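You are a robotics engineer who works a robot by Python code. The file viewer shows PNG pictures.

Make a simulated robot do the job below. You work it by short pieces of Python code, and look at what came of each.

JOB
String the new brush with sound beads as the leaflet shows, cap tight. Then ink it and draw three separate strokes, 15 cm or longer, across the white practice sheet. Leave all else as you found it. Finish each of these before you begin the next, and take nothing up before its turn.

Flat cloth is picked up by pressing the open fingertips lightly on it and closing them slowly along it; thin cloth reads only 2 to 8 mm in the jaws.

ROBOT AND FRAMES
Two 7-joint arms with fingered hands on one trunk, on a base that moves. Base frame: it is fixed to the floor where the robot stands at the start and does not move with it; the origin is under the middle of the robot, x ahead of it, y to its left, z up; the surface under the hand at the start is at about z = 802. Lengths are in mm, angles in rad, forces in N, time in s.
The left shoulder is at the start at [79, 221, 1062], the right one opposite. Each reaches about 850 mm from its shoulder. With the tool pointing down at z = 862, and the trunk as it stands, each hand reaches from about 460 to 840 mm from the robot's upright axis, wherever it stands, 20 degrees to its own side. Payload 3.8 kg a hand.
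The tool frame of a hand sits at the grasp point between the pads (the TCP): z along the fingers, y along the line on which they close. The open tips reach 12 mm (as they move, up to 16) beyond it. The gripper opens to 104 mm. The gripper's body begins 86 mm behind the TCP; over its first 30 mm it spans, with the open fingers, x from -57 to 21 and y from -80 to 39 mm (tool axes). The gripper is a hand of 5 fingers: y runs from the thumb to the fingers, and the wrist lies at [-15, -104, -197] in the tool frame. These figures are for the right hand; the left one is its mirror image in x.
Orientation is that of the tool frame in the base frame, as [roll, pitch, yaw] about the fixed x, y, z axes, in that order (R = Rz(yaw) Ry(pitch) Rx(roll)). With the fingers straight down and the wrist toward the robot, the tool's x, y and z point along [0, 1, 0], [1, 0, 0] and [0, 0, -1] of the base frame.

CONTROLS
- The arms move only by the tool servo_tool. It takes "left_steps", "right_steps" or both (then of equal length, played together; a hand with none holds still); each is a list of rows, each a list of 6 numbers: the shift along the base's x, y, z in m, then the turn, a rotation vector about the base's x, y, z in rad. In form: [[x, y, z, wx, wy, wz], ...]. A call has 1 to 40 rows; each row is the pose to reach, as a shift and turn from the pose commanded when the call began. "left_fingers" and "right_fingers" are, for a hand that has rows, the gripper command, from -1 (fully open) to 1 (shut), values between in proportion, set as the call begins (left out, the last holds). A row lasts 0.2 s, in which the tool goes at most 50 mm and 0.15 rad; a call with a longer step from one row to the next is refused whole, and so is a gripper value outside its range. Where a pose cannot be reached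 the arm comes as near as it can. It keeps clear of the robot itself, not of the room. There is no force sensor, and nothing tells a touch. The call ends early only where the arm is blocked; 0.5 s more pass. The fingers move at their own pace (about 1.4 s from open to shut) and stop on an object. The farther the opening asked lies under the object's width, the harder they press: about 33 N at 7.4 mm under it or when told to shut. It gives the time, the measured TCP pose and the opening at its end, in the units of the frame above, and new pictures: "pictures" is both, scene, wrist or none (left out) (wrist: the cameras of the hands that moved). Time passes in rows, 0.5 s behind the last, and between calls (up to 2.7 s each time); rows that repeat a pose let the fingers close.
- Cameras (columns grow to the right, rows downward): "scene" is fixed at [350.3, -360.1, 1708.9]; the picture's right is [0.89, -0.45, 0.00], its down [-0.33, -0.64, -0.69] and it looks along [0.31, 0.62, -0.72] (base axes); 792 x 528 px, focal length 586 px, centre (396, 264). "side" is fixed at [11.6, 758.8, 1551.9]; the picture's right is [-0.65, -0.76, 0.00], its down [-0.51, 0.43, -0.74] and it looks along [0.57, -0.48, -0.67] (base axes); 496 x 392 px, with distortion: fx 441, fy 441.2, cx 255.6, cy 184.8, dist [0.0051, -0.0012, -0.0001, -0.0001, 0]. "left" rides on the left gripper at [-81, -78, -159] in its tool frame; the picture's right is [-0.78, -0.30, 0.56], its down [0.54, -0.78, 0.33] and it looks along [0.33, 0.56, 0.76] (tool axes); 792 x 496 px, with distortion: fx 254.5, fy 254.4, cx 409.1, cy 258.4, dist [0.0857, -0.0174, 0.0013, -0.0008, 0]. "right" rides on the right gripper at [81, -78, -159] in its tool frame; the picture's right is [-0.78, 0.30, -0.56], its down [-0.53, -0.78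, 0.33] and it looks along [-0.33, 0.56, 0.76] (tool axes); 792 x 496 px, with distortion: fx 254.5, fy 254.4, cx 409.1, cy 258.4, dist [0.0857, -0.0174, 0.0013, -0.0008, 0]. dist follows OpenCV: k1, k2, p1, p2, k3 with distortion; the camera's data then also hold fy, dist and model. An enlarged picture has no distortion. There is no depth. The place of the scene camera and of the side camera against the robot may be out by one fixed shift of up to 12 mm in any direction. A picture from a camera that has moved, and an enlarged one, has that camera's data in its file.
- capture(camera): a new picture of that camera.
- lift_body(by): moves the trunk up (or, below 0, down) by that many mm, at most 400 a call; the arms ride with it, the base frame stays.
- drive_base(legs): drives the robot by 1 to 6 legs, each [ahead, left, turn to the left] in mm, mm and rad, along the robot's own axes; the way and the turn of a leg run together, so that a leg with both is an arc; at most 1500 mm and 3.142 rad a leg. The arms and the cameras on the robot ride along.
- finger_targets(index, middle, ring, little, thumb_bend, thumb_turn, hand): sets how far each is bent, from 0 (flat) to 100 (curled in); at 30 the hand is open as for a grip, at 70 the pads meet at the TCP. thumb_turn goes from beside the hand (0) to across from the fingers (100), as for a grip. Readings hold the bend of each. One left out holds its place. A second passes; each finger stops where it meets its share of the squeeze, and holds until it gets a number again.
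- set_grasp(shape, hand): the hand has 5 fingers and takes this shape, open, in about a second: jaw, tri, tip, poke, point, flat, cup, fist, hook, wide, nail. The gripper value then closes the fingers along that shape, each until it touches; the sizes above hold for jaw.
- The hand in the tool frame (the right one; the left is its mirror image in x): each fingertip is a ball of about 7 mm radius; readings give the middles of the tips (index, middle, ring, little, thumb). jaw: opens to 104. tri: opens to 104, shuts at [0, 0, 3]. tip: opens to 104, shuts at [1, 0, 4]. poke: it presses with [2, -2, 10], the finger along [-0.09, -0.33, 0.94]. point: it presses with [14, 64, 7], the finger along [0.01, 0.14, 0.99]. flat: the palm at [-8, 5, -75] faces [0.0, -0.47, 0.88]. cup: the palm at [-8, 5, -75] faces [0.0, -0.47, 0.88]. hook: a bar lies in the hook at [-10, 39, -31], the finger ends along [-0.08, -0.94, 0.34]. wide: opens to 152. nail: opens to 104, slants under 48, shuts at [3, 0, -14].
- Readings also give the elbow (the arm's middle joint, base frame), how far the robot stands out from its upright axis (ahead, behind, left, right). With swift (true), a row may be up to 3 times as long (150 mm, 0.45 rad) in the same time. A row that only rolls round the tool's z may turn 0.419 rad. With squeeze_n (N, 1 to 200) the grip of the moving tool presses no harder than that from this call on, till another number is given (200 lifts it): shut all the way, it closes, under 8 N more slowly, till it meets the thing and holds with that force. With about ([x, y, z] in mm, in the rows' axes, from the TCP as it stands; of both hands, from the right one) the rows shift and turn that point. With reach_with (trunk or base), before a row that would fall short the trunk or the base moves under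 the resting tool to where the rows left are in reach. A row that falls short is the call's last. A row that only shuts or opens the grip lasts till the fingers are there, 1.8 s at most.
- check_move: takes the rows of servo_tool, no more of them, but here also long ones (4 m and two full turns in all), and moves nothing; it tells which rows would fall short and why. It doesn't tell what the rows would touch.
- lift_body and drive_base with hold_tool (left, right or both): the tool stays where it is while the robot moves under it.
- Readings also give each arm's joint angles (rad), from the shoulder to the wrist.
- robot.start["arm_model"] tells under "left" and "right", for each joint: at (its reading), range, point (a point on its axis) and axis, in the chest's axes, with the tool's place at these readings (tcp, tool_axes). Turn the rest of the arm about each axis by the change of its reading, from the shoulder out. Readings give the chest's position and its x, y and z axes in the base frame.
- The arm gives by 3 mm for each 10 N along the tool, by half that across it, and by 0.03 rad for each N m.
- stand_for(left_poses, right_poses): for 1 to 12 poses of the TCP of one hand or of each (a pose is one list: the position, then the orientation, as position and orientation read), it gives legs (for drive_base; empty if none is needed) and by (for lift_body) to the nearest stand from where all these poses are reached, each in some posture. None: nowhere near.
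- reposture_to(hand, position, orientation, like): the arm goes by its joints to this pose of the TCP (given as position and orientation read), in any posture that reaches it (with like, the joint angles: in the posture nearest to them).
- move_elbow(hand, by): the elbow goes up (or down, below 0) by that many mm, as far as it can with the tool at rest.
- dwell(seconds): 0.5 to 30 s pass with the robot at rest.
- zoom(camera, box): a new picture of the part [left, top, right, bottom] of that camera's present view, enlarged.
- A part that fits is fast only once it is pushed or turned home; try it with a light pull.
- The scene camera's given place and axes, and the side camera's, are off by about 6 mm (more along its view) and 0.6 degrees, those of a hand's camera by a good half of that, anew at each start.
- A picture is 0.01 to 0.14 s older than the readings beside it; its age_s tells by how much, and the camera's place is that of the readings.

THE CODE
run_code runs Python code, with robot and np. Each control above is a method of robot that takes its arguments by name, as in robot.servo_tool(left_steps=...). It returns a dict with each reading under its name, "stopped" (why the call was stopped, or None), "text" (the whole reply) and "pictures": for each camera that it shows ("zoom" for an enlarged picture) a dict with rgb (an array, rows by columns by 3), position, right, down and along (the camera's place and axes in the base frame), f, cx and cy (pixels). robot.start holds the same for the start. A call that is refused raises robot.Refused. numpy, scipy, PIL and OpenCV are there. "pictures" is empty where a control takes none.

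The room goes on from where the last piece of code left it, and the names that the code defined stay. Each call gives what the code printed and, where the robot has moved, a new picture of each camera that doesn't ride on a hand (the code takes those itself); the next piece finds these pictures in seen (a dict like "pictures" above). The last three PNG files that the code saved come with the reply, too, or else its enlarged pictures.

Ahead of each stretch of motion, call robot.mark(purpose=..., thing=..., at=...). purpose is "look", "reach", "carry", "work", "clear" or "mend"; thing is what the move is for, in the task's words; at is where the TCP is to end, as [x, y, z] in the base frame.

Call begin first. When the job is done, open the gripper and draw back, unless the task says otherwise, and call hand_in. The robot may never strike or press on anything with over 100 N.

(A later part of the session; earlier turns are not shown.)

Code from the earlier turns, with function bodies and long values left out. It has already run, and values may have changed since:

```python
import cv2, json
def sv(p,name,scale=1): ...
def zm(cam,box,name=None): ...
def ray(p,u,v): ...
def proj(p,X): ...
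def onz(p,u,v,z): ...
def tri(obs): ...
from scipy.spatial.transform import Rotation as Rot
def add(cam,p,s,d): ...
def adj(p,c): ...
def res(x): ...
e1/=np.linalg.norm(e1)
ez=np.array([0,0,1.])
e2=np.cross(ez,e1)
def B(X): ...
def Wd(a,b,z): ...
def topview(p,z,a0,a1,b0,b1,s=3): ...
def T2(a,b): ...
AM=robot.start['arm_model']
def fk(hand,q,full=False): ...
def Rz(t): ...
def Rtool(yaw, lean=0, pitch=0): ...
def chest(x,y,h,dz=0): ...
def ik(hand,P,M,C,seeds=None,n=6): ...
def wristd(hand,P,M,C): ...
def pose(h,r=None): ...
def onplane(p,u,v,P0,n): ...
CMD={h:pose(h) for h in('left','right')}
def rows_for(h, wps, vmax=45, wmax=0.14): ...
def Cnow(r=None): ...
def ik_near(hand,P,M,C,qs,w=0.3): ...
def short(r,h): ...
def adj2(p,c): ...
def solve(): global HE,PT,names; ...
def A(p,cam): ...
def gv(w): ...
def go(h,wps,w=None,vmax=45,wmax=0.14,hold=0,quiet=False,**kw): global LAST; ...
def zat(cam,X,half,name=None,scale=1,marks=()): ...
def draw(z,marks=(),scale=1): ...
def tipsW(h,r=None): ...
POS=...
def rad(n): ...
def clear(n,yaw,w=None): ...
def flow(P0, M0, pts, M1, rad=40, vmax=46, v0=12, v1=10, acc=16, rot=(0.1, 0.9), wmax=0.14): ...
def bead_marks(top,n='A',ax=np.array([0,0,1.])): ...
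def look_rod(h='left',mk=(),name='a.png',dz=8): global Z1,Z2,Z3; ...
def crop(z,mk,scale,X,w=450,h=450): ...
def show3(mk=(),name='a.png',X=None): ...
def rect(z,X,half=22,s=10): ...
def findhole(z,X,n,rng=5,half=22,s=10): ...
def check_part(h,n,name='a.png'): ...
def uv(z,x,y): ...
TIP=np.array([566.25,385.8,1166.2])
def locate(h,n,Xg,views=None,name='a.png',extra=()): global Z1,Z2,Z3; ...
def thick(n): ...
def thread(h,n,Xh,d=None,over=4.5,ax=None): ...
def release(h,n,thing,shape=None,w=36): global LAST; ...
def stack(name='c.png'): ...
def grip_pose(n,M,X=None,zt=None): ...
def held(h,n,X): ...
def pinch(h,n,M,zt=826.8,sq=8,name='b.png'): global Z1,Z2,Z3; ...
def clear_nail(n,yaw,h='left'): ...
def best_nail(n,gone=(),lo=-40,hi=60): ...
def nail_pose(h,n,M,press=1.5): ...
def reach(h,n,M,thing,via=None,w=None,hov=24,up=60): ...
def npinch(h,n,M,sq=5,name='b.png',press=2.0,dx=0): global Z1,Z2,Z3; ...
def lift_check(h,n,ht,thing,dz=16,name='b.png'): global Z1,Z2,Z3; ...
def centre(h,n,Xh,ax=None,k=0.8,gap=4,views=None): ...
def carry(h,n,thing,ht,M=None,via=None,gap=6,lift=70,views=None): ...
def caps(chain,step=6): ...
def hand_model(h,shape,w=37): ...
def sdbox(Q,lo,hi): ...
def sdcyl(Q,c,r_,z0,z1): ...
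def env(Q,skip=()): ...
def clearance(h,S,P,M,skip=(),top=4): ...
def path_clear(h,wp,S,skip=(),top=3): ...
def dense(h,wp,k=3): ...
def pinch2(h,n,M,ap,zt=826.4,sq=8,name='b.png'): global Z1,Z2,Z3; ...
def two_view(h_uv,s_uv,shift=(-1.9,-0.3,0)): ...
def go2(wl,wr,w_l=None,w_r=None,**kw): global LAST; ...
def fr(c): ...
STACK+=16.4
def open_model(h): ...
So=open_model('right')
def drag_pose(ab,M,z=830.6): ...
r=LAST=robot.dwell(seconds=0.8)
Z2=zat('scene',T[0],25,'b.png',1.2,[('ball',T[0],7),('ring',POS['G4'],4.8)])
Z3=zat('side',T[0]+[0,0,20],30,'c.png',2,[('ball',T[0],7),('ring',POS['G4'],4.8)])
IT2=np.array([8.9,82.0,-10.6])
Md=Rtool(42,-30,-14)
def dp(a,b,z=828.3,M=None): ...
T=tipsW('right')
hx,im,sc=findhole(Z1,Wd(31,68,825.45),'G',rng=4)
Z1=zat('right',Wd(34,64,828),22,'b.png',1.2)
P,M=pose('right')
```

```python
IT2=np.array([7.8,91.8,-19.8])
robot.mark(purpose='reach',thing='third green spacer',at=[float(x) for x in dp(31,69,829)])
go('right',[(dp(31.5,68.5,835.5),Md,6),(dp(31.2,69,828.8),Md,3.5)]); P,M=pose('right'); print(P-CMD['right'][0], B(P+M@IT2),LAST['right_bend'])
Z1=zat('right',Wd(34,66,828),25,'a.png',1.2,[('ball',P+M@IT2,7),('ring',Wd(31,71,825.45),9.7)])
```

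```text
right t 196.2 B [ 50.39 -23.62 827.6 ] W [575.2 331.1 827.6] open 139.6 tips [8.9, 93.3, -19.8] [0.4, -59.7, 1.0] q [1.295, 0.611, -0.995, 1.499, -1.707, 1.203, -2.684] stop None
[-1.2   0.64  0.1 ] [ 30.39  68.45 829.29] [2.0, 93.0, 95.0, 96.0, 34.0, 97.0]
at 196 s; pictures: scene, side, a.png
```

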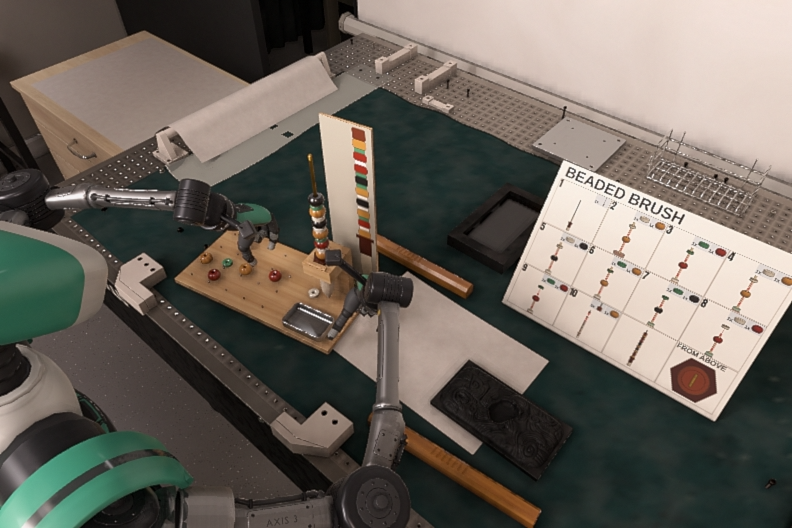

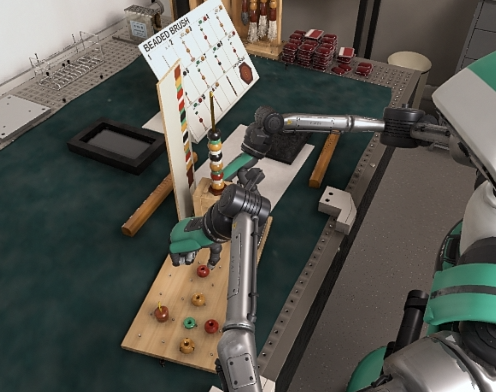

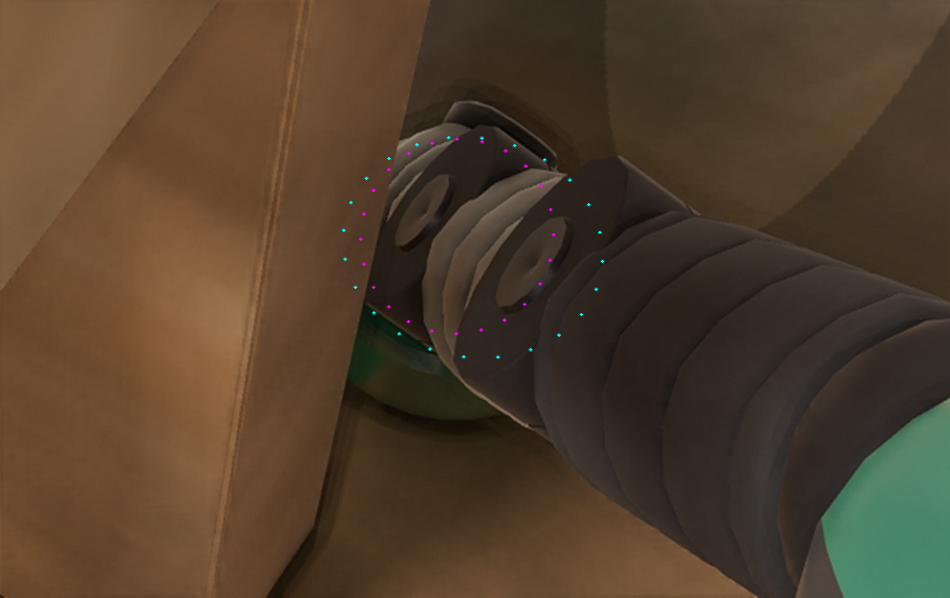

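```python
robot.mark(purpose='work',thing='third green spacer, slid out from behind the post',at=[float(x) for x in dp(53,14)])
go('right',[(dp(31.5,68.5,827.0),Md,3),(dp(38,60,827.0),Md,3.6)]); P,M=pose('right'); print(P-CMD['right'][0], B(P+M@IT2),LAST['right_bend'])
Z1=zat('right',Wd(37,62,828),25,'a.png',1.2,[('ball',P+M@IT2,7),('ring',Wd(37.5,62,825.45),9.7)])
```

```text
right t 197.3 B [ 55.67 -32.35 825.6 ] W [571.  321.8 825.6] open 140.0 tips [10.3, 94.0, -21.0] [0.4, -59.7, 1.0] q [1.278, 0.648, -0.988, 1.539, -1.702, 1.197, -2.683] stop None
[-1.84  2.04 -0.1 ] [ 35.76  59.74 827.45] [1.0, 93.0, 95.0, 96.0, 34.0, 97.0]
at 197 s; pictures: scene, side, a.png
```

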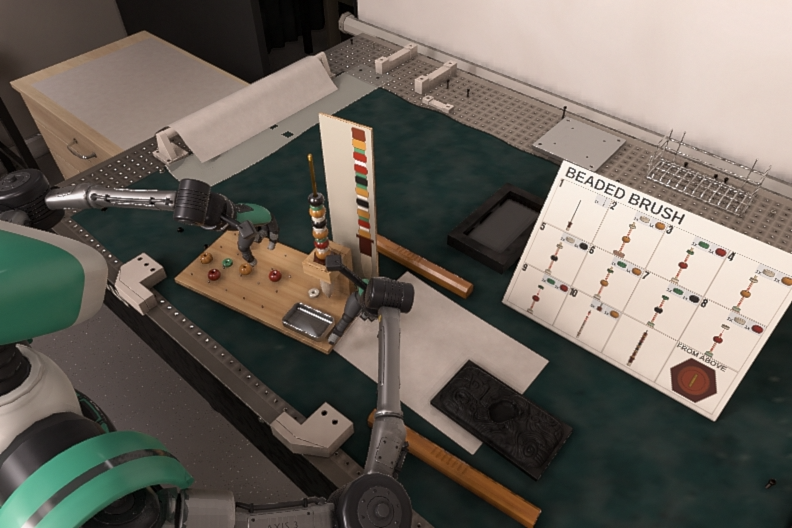

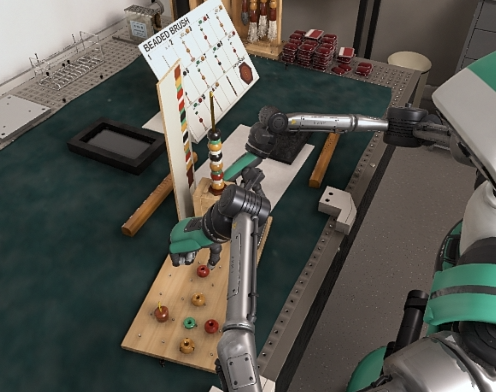

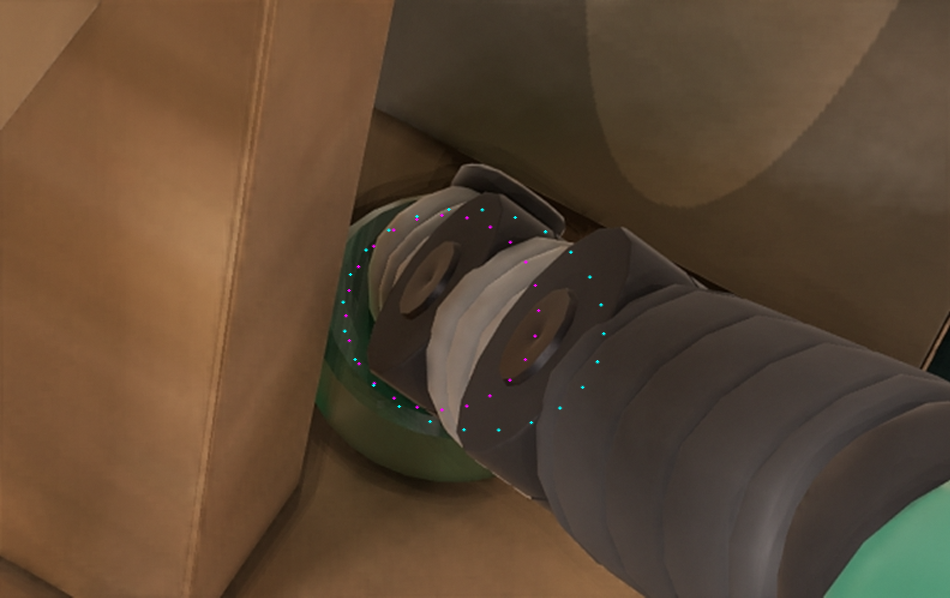

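```python
go('right',[(dp(47,53,827.0),Md,4.5),(dp(51.5,45,827.0),Md,4.7),(dp(53,38,827.0),Md,4.7)]); P,M=pose('right'); print(P-CMD['right'][0], B(P+M@IT2),LAST['right_bend'])
Z1=zat('right',Wd(52,40,828),30,'a.png',1.2,[('ring',Wd(52,40,825.45),9.7)])
Sn=hand_model('right','nail',31); sav=POS['G4'].copy(); out=[]
for a in (50,53):
  for b in (22,16,10):
    for yaw in (20,28,36,44):
      for lean in (0,-6,-10):
        POS['G4']=Wd(a,b,825.45); M=Rtool(yaw,lean); c=clearance('right',Sn,nail_pose('right','G4',M,3),M,['G4'],1)[0]; out.append((lean,-c[0],a,b,yaw,c))
POS['G4']=sav
for l in (0,-6,-10): print(sorted([o for o in out if o[0]==l])[:4])
```

```text
right t 199.0 B [ 72.87 -54.99 826.8 ] W [562.1 294.8 826.8] open 140.5 tips [10.3, 94.0, -21.0] [0.4, -59.7, 1.0] q [1.237, 0.737, -0.969, 1.637, -1.681, 1.192, -2.674] stop None
[-1.12 -0.13  1.1 ] [ 52.96  37.1  828.65] [1.0, 93.0, 95.0, 96.0, 34.0, 97.0]
[(0, -1.4, 53, 10, 36, (1.4, 'thumb', 'tray')), (0, -1.4, 53, 16, 36, (1.4, 'wrist', 'block')), (0, -0.4, 53, 10, 44, (0.4, 'palm', 'post')), (0, -0.4, 53, 16, 44, (0.4, 'palm', 'post'))]
[(-6, -6.7, 53, 10, 44, (6.7, 'palm', 'post')), (-6, -3.8, 53, 16, 44, (3.8, 'index', 'card')), (-6, -3.7, 50, 10, 44, (3.7, 'palm', 'post')), (-6, -3.7, 50, 16, 44, (3.7, 'palm', 'post'))]
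[(-10, -9.1, 53, 10, 44, (9.1, 'thumb', 'tray')), (-10, -6.6, 50, 10, 44, (6.6, 'index', 'post')), (-10, -3.5, 50, 16, 36, (3.5, 'index', 'card')), (-10, -3.5, 50, 16, 44, (3.5, 'index', 'card'))]
at 199 s; pictures: scene, side, a.png
```

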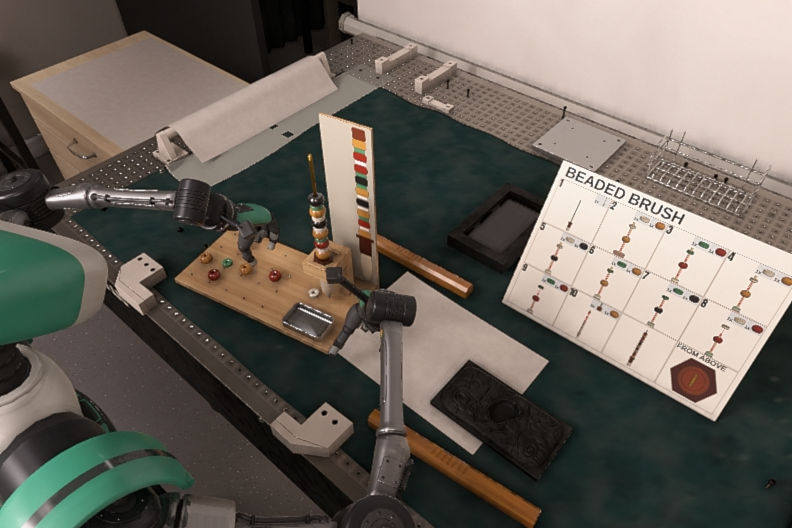

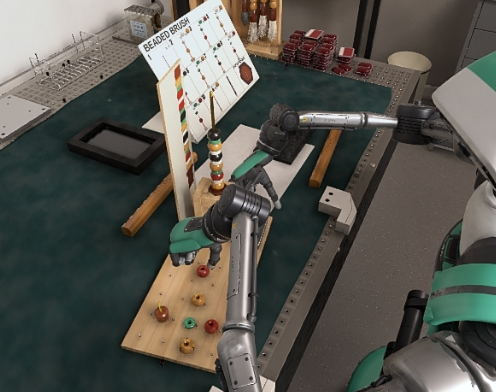

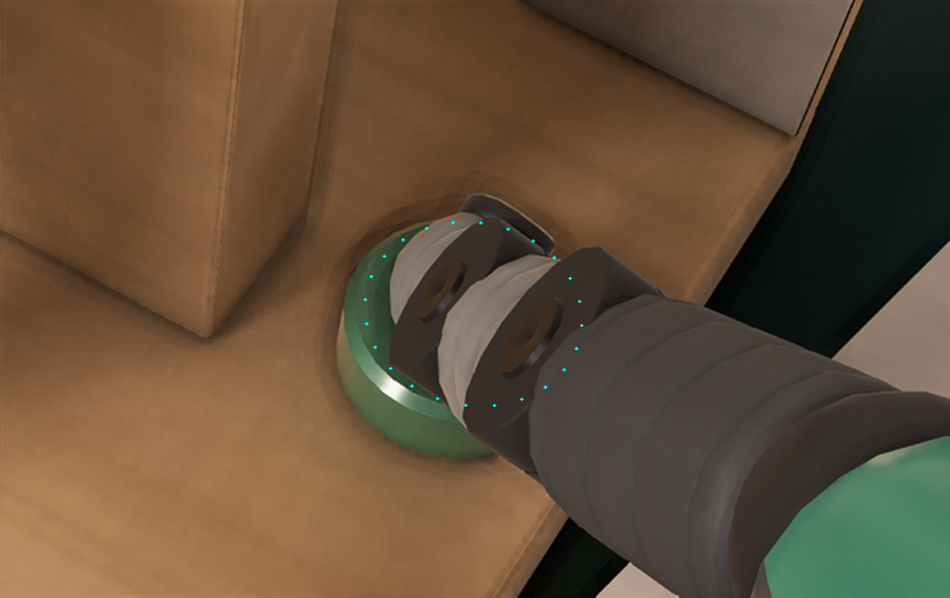

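```python
go('right',[(dp(54.5,8,827.0),Md,6)],quiet=True)
robot.mark(purpose='reach',thing='third green spacer',at=[float(x) for x in Wd(54,9,809)])
go('right',[(dp(54.5,8,834),Md,7),(dp(58,22,858),Md,15)])
Z1=zat('right',Wd(53,9,826),35,'b.png',1)
LAST=robot.set_grasp(shape='nail',hand='right')
z=zat('right',Wd(53,9,826),35); hx,im,sc=findhole(z,Wd(52.5,9,825.45),'G',rng=5); print(B(hx),sc); sv(im,'a.png')
z=zat('scene',Wd(53,9,826),22,'c.png')
```

```text
right t 201.7 B [ 80.   -71.79 858.7 ] W [552.3 279.4 858.7] open 145.3 tips [7.7, 98.1, -25.7] [0.4, -59.7, 1.0] q [1.262, 0.796, -0.932, 1.721, -1.639, 1.248, -2.63] stop None
[ 55.9   12.4  825.45] 1.25
at 206 s; pictures: scene, side, b.png, a.png, c.png
```

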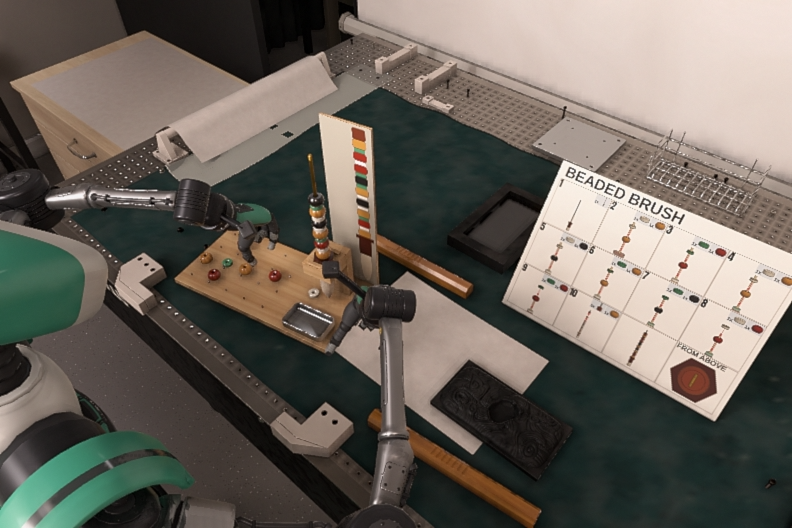

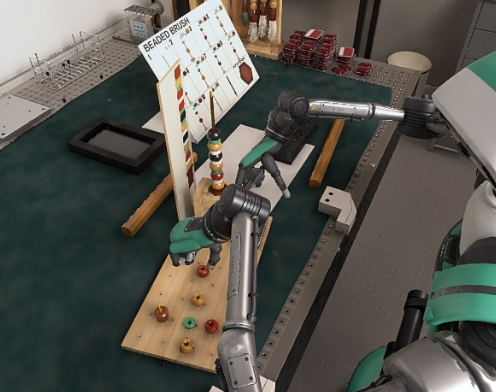

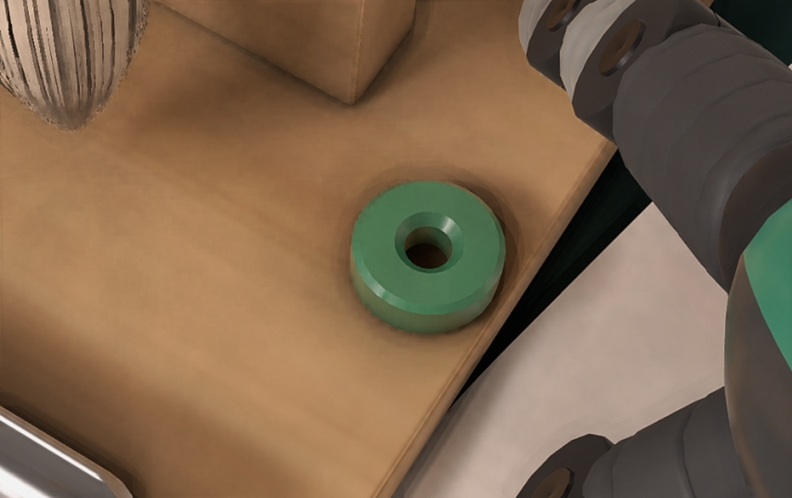

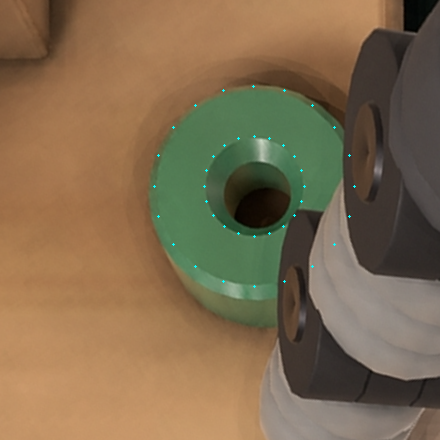

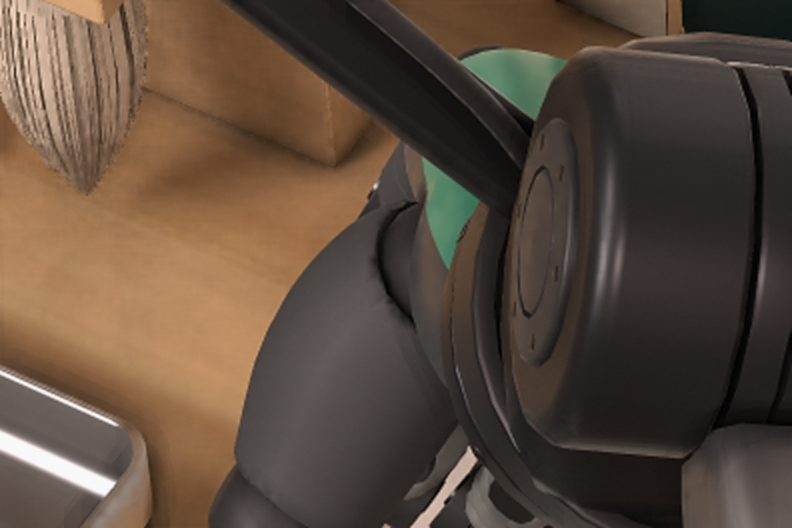

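```python
POS['G4']=Wd(54.5,11,825.45)
Mg=Rtool(42,-8); Pg=nail_pose('right','G4',Mg,4)
print(clearance('right',Sn,Pg,Mg,['G4'],4))
P0,M0=CMD['right']; Ph=Pg+[0,0,24]+3*e1
wr=flow(P0,M0,[Ph+8*e1-35*e2+[0,0,22],Ph],Mg,rad=20,vmax=12,v0=8,v1=6,rot=(0.0,0.8))
print(len(wr),path_clear('right',dense('right',wr),hand_model('right','nail',40),['G4']),path_clear('right',dense('right',wr[:4]),So,['G4']))
print(robot.check_move(right_steps=rows_for('right',wr+[(Pg,Mg)]))['text'][:60])
go('right',wr,w=31)
X=POS['G4']; z=zat('right',X,45,'b.png',1.2); hx,im,sc=findhole(z,X,'G',rng=5); print(B(hx),sc); sv(im,'a.png')
```

```text
[(8.5, 'index', 'card'), (9.0, 'curl', 'board'), (9.1, 'thumb', 'tray'), (11.1, 'palm', 'post')]
9 [(6.3, 26, 'index', 'card'), (7.8, 25, 'index', 'card'), (9.3, 24, 'index', 'card')] [(20.6, 11, 'index', 'post'), (22.2, 10, 'index', 'post'), (24.1, 9, 'index', 'post')]
every row is in reach
right fingertips at the last pose, as 
right t 210.1 B [ 55.76  11.89 832.6 ] W [607.5 346.8 832.6] open 31.2 tips [1.2, 22.7, -13.7] [1.8, -23.2, -14.8] q [1.381, 0.59, -1.129, 1.649, -2.19, 1.173, -2.466] stop None
[ 54.3   13.   825.45] 1.09
at 210 s; pictures: scene, side, b.png, a.png
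```

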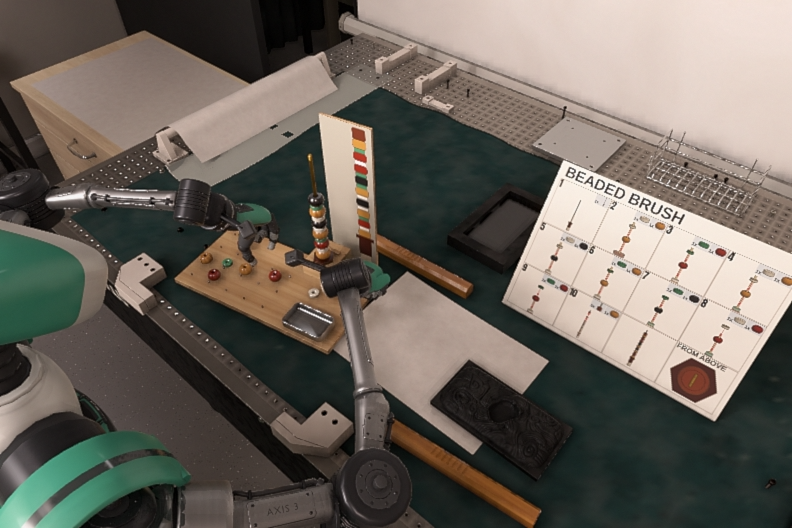

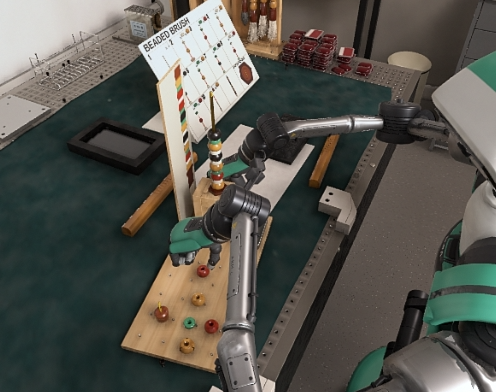

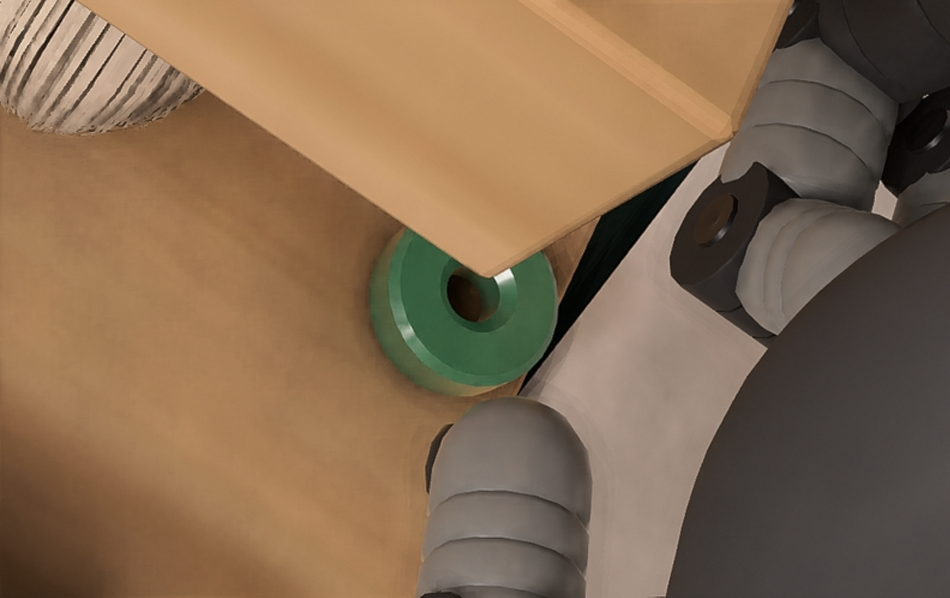

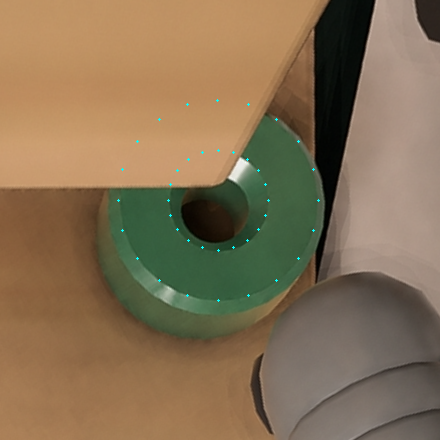

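```python
P,M=pose('right'); print('thumb seen',M.T@(onplane(A(z,'right'),512/1.2,480/1.2,P+M@[0,0,-15.0],M[:,2])-P))
POS['G4']=Wd(54.3,12.5,825.45); X=POS['G4']
Pg=nail_pose('right','G4',Mg,3.5); err=P-CMD['right'][0]; Pg[:2]-=0.5*err[:2]
go('right',[(Pg+[0,0,14],Mg,14),(Pg+[0,0,5],Mg,10),(Pg,Mg,5)]); P,M=pose('right'); print(P-Pg)
z=zat('right',X,42,'a.png',1.2); hx,im,sc=findhole(z,X,'G'); print(M.T@(hx-P),sc)
```

```text
thumb seen [  1.13 -24.55 -15.  ]
right t 211.2 B [ 54.41  12.21 809.6 ] W [607.  348.1 809.6] open 31.3 tips [1.2, 22.7, -13.7] [1.8, -23.2, -14.8] q [1.351, 0.586, -1.15, 1.632, -2.22, 1.129, -2.464] stop None
[-0.75  0.1   1.93]
[  1.21   0.11 -15.84] 1.35
at 211 s; pictures: scene, side, a.png
```

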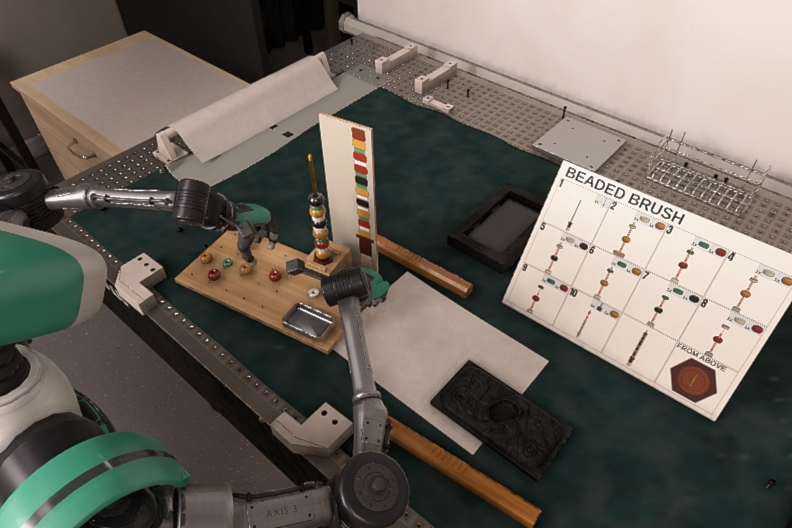

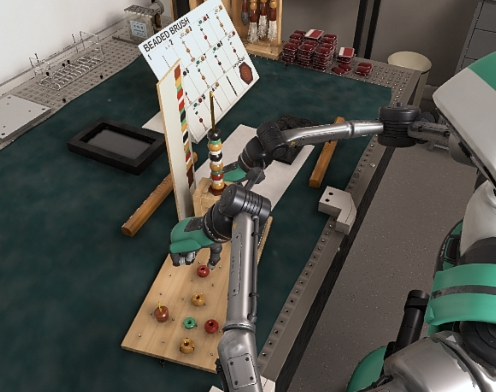

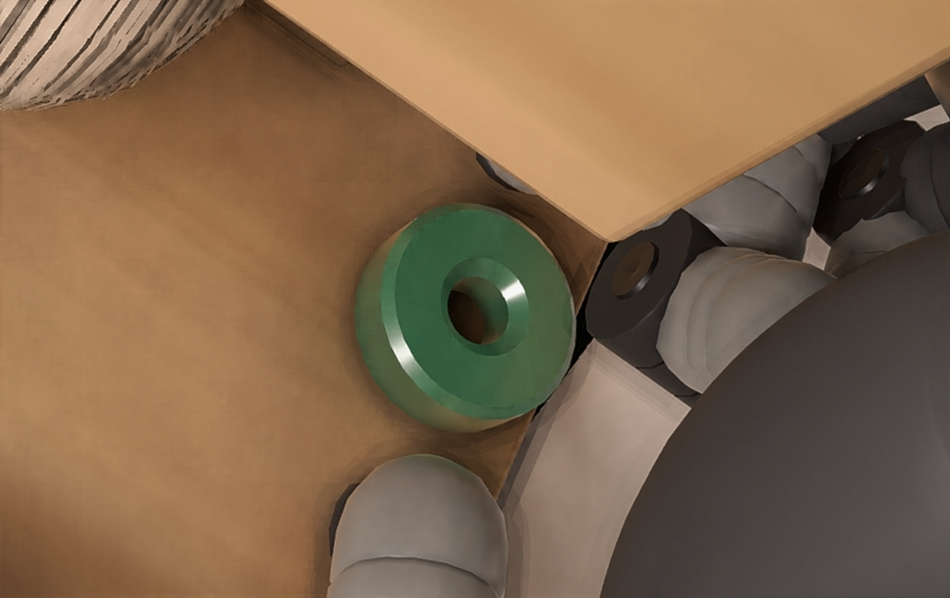

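```python
go('right',[(Pg,Mg)],w=0,squeeze_n=5,hold=3)
Z1=zat('right',X,42,'a.png',1); ht=held('right','G4',X)
if 14.5<LAST['right_opening']<21:
    robot.mark(purpose='carry',thing='third green spacer onto the rod',at=[float(x) for x in TIP+[0,0,-18]])
    go('right',[(Pg+[0,0,9],Mg,9),(Pg+[0,0,18]+5*e1-6*e2,Mg,12)])
    P,M=pose('right'); Xn=P+M@np.array([ht[0],ht[1],-13.8]); Z1=zat('right',Xn,42,'b.png',1); ht2=held('right','G4',Xn)
```

```text
right t 212.5 B [ 53.22  12.43 809.  ] W [606.5 349.2 809. ] open 18.1 tips [3.5, 15.5, -13.9] [2.8, -16.9, -16.1] q [1.351, 0.585, -1.15, 1.634, -2.222, 1.127, -2.463] stop None
in tool [  1.47  -2.7  -16.42] 1.32
right t 213.4 B [ 60.16   5.22 825.1 ] W [604.5 339.4 825.1] open 17.4 tips [2.8, 15.4, -12.5] [3.4, -18.5, -16.1] q [1.36, 0.614, -1.121, 1.686, -2.203, 1.173, -2.459] stop None
in tool [  1.91  -2.24 -13.74] 1.39
at 213 s; pictures: scene, side, a.png, b.png
```

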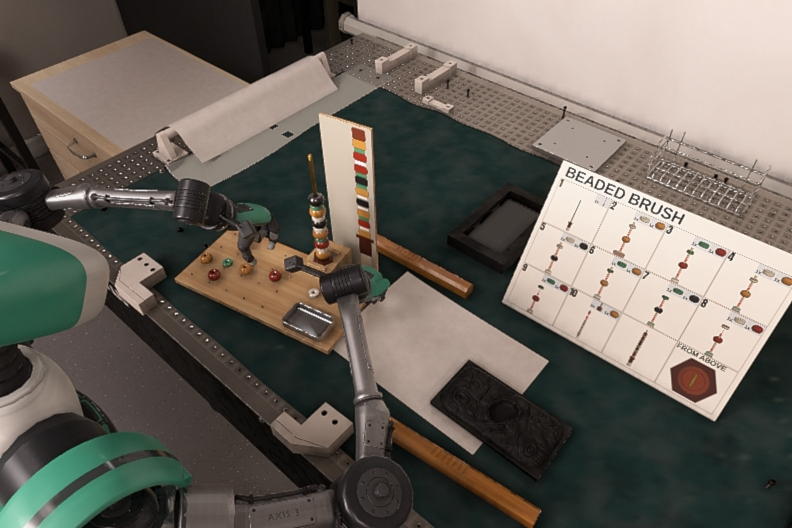

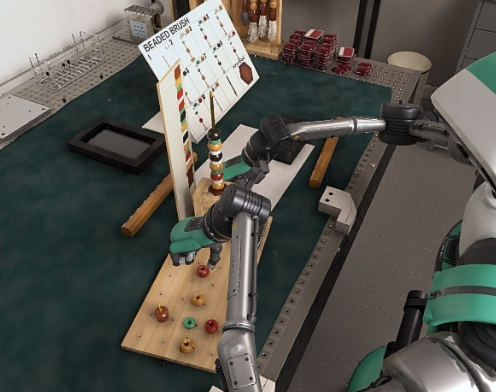

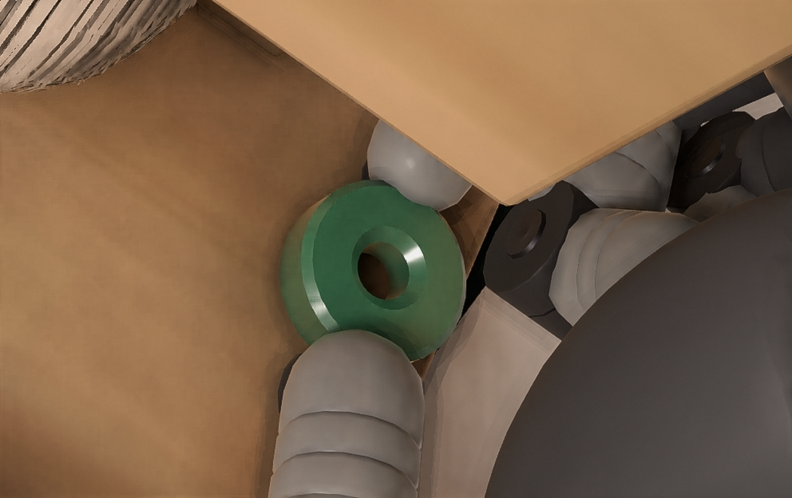

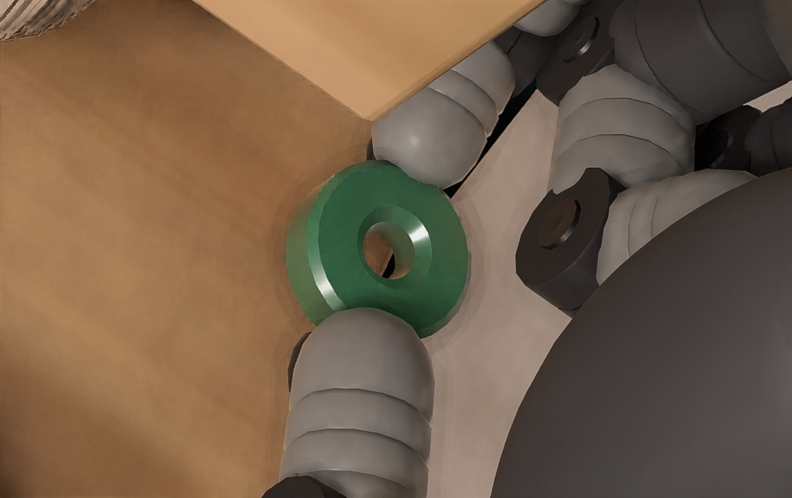

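```python
Mr=Rtool(10,-8); P0,M0=CMD['right']
Xh,ax=carry('right','G4','third green spacer onto the rod',np.array([1.7,-3.6,-13.3]),M=Mr,via=[P0+[0,0,80]+22*e1-18*e2],gap=8,views=[0,2])
Xh2,ax2=locate('right','G4',Xh,views=[1,2],name='b.png')
```

```text
right t 216.5 B [  -0.15    3.14 1167.7 ] W [ 568.6  387.9 1167.7] open 14.7 tips [2.8, 14.0, -12.9] [2.8, -16.7, -14.1] q [2.239, 0.201, -1.241, 1.203, -1.901, 1.761, -1.955] stop None
hole-tip [ 1.44 -0.81  9.37] [1.34, 1.34] all [-3.03  1.79 13.66] [2.72, 1.38, 1.63] tool [-1.6  -1.41 -8.17] axis [-0.1  -0.1   0.99] arm err [-1.17  1.31 -0.09]
hole-tip [-2.7   1.29 13.04] [1.2, 1.2] all [-1.55  1.34 13.22] [1.95, 0.76, 2.11] tool [  1.64  -5.13 -11.41] axis [-0.21  0.21  0.96] arm err [-1.17  1.31 -0.09]
at 216 s; pictures: scene, side, a.png, b.png
```

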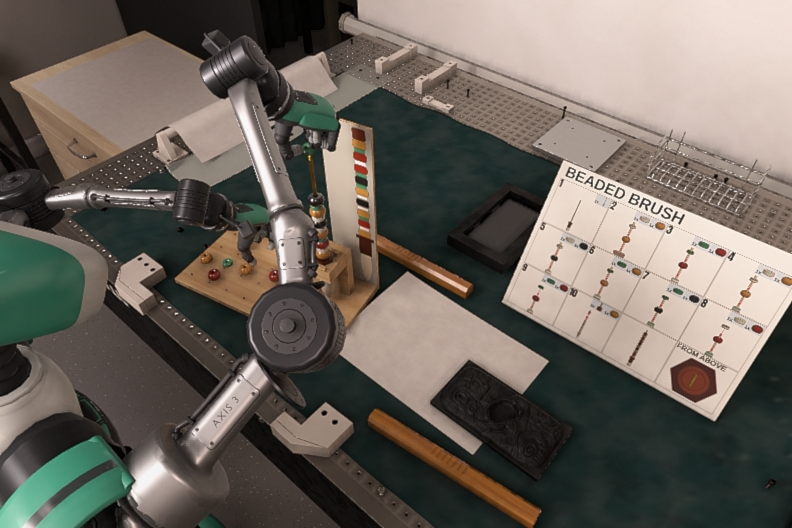

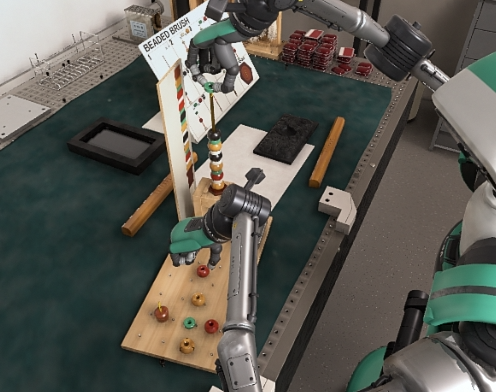

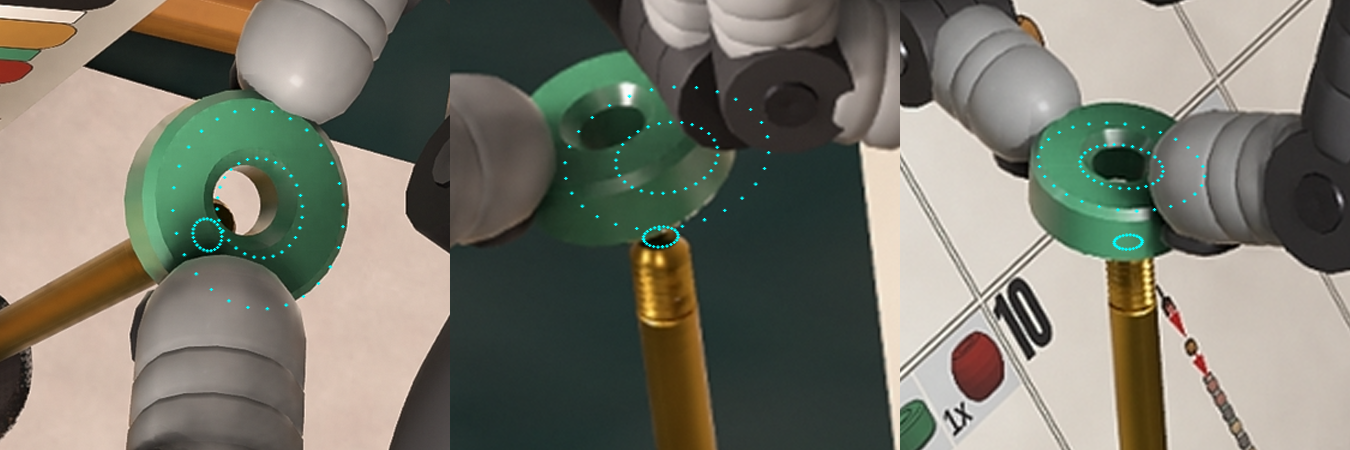

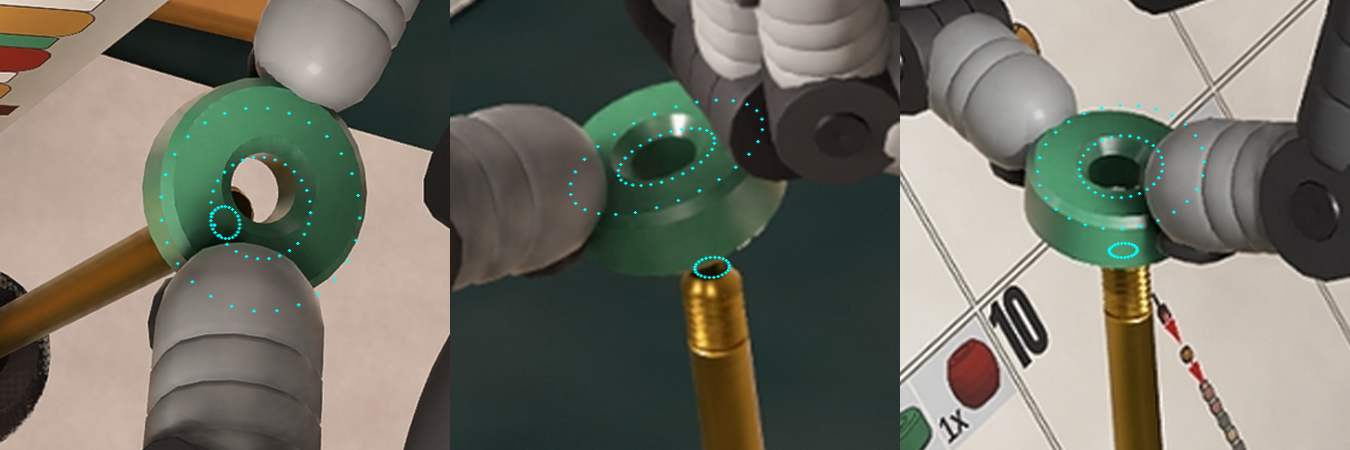

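```python
Xh,e=tri([uv(Z2,657-450,146),uv(Z3,1122-900,163)]); print(Xh-TIP,e)
def fitpose(Zs,X0,rs=(4.8,9.7)):
    G=[]
    for z in Zs:
        s_=1.8 if z['cam'] in('left','right') else 1.0
        g=cv2.GaussianBlur(np.sqrt(z['rgb'].astype(np.float32)+8),(0,0),s_)
        G.append((A(z,z['cam']),cv2.Sobel(g,cv2.CV_32F,1,0)*s_,cv2.Sobel(g,cv2.CV_32F,0,1)*s_))
    ts=np.linspace(0,2*np.pi,60,endpoint=False); circ=np.stack([np.cos(ts),np.sin(ts),0*ts],1); tang=np.stack([-np.sin(ts),np.cos(ts),0*ts],1)
    def sc(k,c,Rm):
        a,gx,gy=G[k]; tot=0
        for r_ in rs:
            ring=c+(circ*r_)@Rm.T; q=proj(a,ring); tq=proj(a,ring+0.1*tang@Rm.T)-q; nn=np.stack([tq[:,1],-tq[:,0]],1); nn/=np.linalg.norm(nn,axis=1)[:,None]
            q=(q-0.5).astype(np.float32)[None]
            ex=cv2.remap(gx,q[...,0],q[...,1],cv2.INTER_LINEAR)[0]; ey=cv2.remap(gy,q[...,0],q[...,1],cv2.INTER_LINEAR)[0]
            tot+=np.minimum(np.linalg.norm(ex*nn[:,:1]+ey*nn[:,1:],axis=1),2.5).mean()
        return tot
    best=max((sum(sc(k,X0[k],Rot.from_rotvec([tx,ty,0]).as_matrix()) for k in range(len(Zs))),tx,ty) for tx in np.radians(np.arange(-26,27,2)) for ty in np.radians(np.arange(-26,27,2)))
    return Rot.from_rotvec([best[1],best[2],0]).as_matrix()@ez
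Xh1=onz(*uv(Z1,258,193),Xh[2])
ax=fitpose([Z1,Z2,Z3],[Xh1,Xh,Xh]); print(ax,'bottom',Xh-7*ax-TIP,'hand',Xh1-TIP)
show3(bead_marks(Xh,'G',ax)+[('ring',TIP,1.7)],'a.png',Xh-[0,0,8])
```

```text
[-3.44  1.71 14.12] [0.14, 0.14]
[-0.28  0.03  0.96] bottom [-1.51  1.47  7.39] hand [-2.18  2.59 14.12]
at 216 s; pictures: a.png
```

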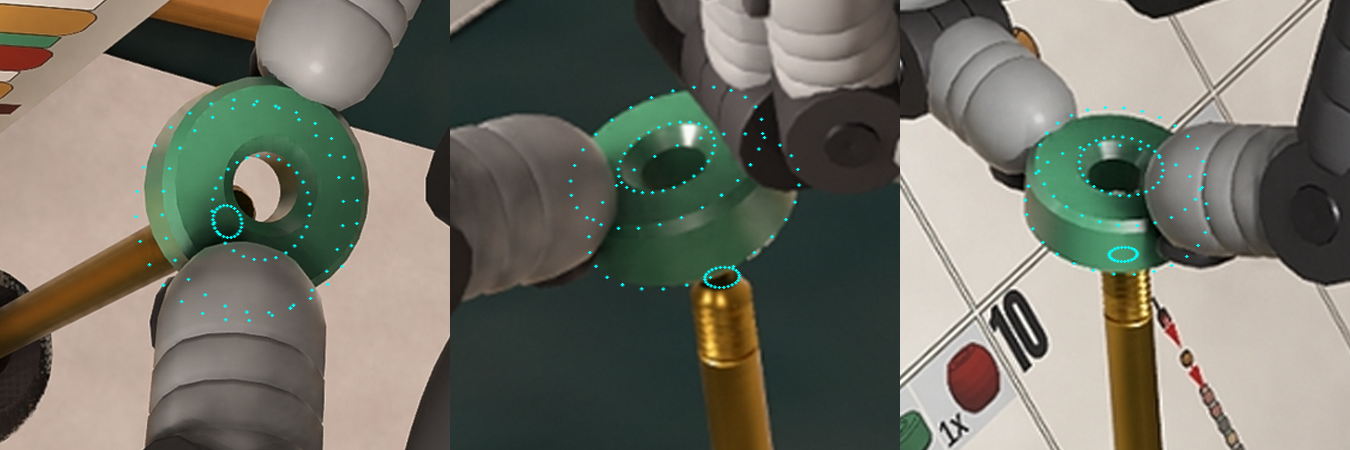

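```python
P0,M=CMD['right']
go('right',[(P0+[1.2,-0.9,-5.5],M,10),(P0+[1.4,-0.9,-10],M,10),(P0+[2.0,-0.9,-14],M,10),(P0+[2.5,-1.0,-18],M,10)])
look_rod('right',dz=0)
```

```text
right t 217.8 B [   2.97    4.14 1149.  ] W [ 571.2  385.9 1149. ] open 14.7 tips [2.8, 14.0, -12.9] [2.9, -17.7, -15.2] q [2.241, 0.243, -1.311, 1.26, -1.859, 1.707, -1.918] stop None
at 218 s; pictures: scene, side, a.png
```

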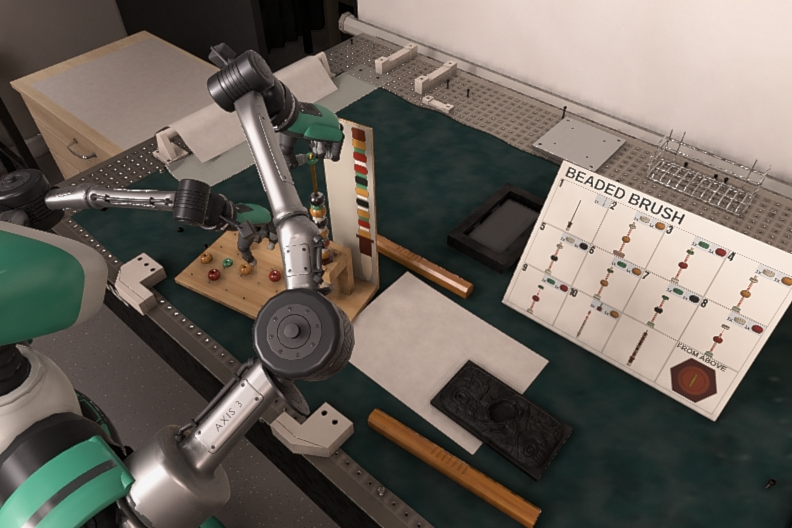

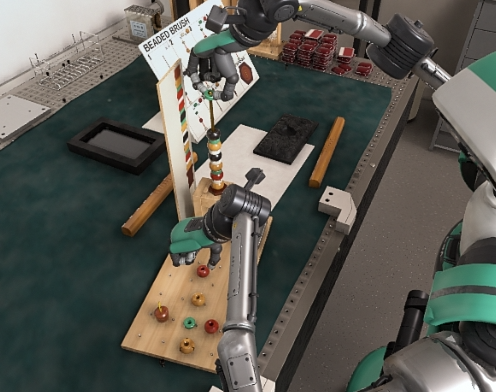

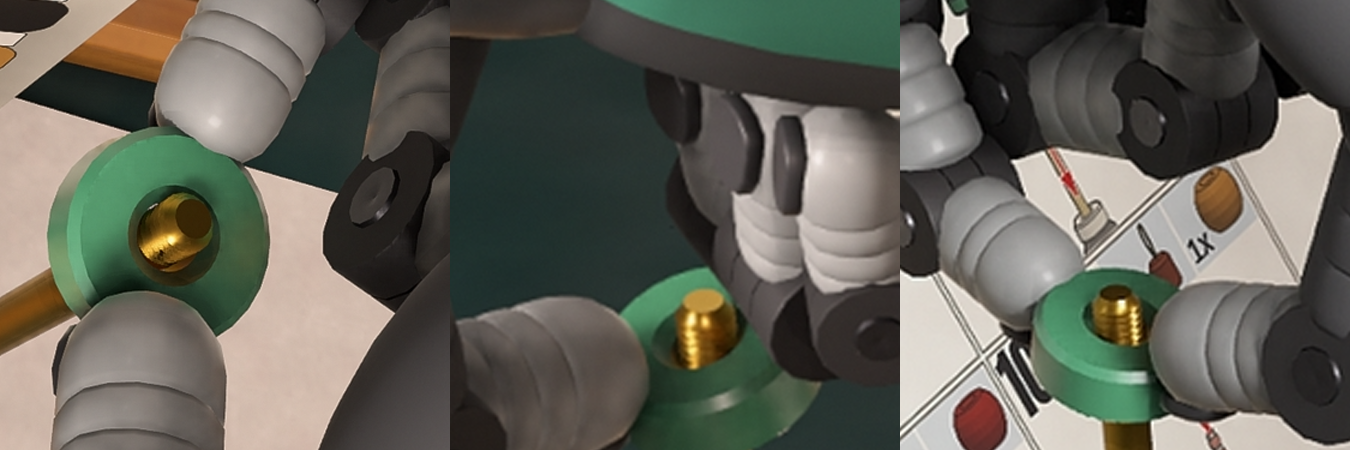

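```python
release('right','G4','third green spacer',w=44); STACK+=7
zm('side',[185,70,250,215],'c.png')
C=Cnow()
def track(h,seq,C,q0=None,n=5,show=True):
    q=np.array(LAST[h+'_joint angles']) if q0 is None else q0; rg=np.array(AM[h]['range']); mid=rg.mean(1); Pa,Ma=CMD[h] if q0 is None else seq[0][1:]
    for nm,Pb,Mb in seq:
        rv=Rot.from_matrix(Mb@Ma.T).as_rotvec(); worst=0
        for t in np.arange(1,n+1)/n:
            q,e=ik_near(h,Pa+(Pb-Pa)*t,Rot.from_rotvec(rv*t).as_matrix()@Ma,C,q+0.06*(mid-q)); worst=max(worst,e)
        if show: print(nm,int(wristd(h,Pb,Mb,C)),'err',round(worst,1),q,'margin',round(np.minimum(q-rg[:,0],rg[:,1]-q).min(),2),'elbow',(C[0]+C[1]@fk(h,q,True)[2][3]).round())
        Pa,Ma=Pb,Mb
    return q
for lean in (-90,):
  for yw in (10,25):
    Mb=Rtool(yw,lean)
    seq=[('out',Wd(110,-30,1150),Rtool(10,-25)),('wait',Wd(0,0,1070)-Mb[:,2]*150,Mb),('grip',Wd(0,0,1070),Mb),('up',Wd(0,0,1190),Mb),('right',Wd(140,0,1190),Mb),('ink',Wd(205,315,1055),Rtool(-15,lean)),('s1',Wd(160,110,1035),Rtool(0,lean)),('s1e',Wd(120,-70,1035),Rtool(yw,lean)),('s3',Wd(270,85,1035),Rtool(0,lean)),('s3e',Wd(230,-95,1035),Rtool(yw,lean))]
    print(yw); track('right',seq,C)
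```

```text
10
out 464 err 0.0 [ 2.12  0.75 -1.2   1.65 -1.74  1.51 -1.87] margin 0.5 elbow [ 450. -104. 1145.]
wait 347 err 0.0 [ 1.14  1.38 -0.89  2.15 -1.89  0.09 -1.34] margin 0.36 elbow [ 354. -256. 1030.]
grip 373 err 0.0 [ 1.02  0.69 -0.71  2.05 -2.55  0.56 -1.1 ] margin 0.31 elbow [ 414. -111.  912.]
up 389 err 0.0 [ 1.37  0.67 -0.72  1.99 -2.33  0.75 -1.08] margin 0.53 elbow [453. -89. 981.]
right 420 err 0.0 [ 1.33  0.99 -0.63  1.86 -1.69  0.56 -1.58] margin 0.66 elbow [ 422. -176. 1004.]
ink 662 err 35.6 [ 1.73  0.06 -0.99  0.19 -0.86  0.11 -2.86] margin 0.14 elbow [ 448.   96. 1055.]
s1 486 err 1.9 [ 1.04  0.62 -0.54  1.54 -2.03  0.41 -1.78] margin 0.84 elbow [418. -95. 910.]
s1e 336 err 0.0 [ 0.57  1.16 -0.35  2.2  -1.96  0.23 -1.5 ] margin 0.32 elbow [ 341. -242.  956.]
s3 508 err 0.0 [ 1.02  0.8  -0.46  1.43 -1.38  0.45 -2.32] margin 0.68 elbow [ 411. -145.  932.]
s3e 376 err 0.0 [ 0.17  1.04  0.22  2.04 -1.11  0.52 -2.39] margin 0.47 elbow [ 293. -251.  921.]
25
out 464 err 0.0 [ 2.12  0.75 -1.2   1.65 -1.74  1.51 -1.87] margin 0.5 elbow [ 450. -104. 1145.]
wait 441 err 0.0 [ 0.99  1.01 -0.55  1.76 -0.9   0.59 -2.52] margin 0.48 elbow [ 393. -193.  958.]
grip 418 err 0.0 [ 1.25  0.81 -0.92  1.86 -1.58  0.32 -1.86] margin 0.65 elbow [ 434. -129.  964.]
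up 433 err 0.0 [ 1.52  0.76 -0.88  1.8  -1.61  0.52 -1.64] margin 0.71 elbow [ 456. -108. 1016.]
right 473 err 0.0 [ 1.35  0.87 -0.59  1.61 -1.15  0.75 -2.16] margin 0.84 elbow [ 437. -146.  997.]
ink 662 err 35.6 [ 1.73  0.06 -1.    0.19 -0.84  0.11 -2.86] margin 0.14 elbow [ 448.   96. 1055.]
s1 486 err 1.9 [ 1.04  0.62 -0.54  1.54 -2.03  0.41 -1.78] margin 0.84 elbow [418. -95. 910.]
s1e 391 err 0.0 [ 0.61  0.91 -0.23  1.98 -1.17  0.61 -2.39] margin 0.53 elbow [ 351. -198.  904.]
s3 508 err 0.0 [ 1.02  0.81 -0.47  1.43 -1.38  0.45 -2.33] margin 0.68 elbow [ 411. -146.  932.]
s3e 433 err 0.0 [ 0.46  0.97  0.05  1.8  -0.89  0.87 -2.63] margin 0.37 elbow [ 330. -222.  912.]
at 219 s; pictures: scene, side, c.png
```

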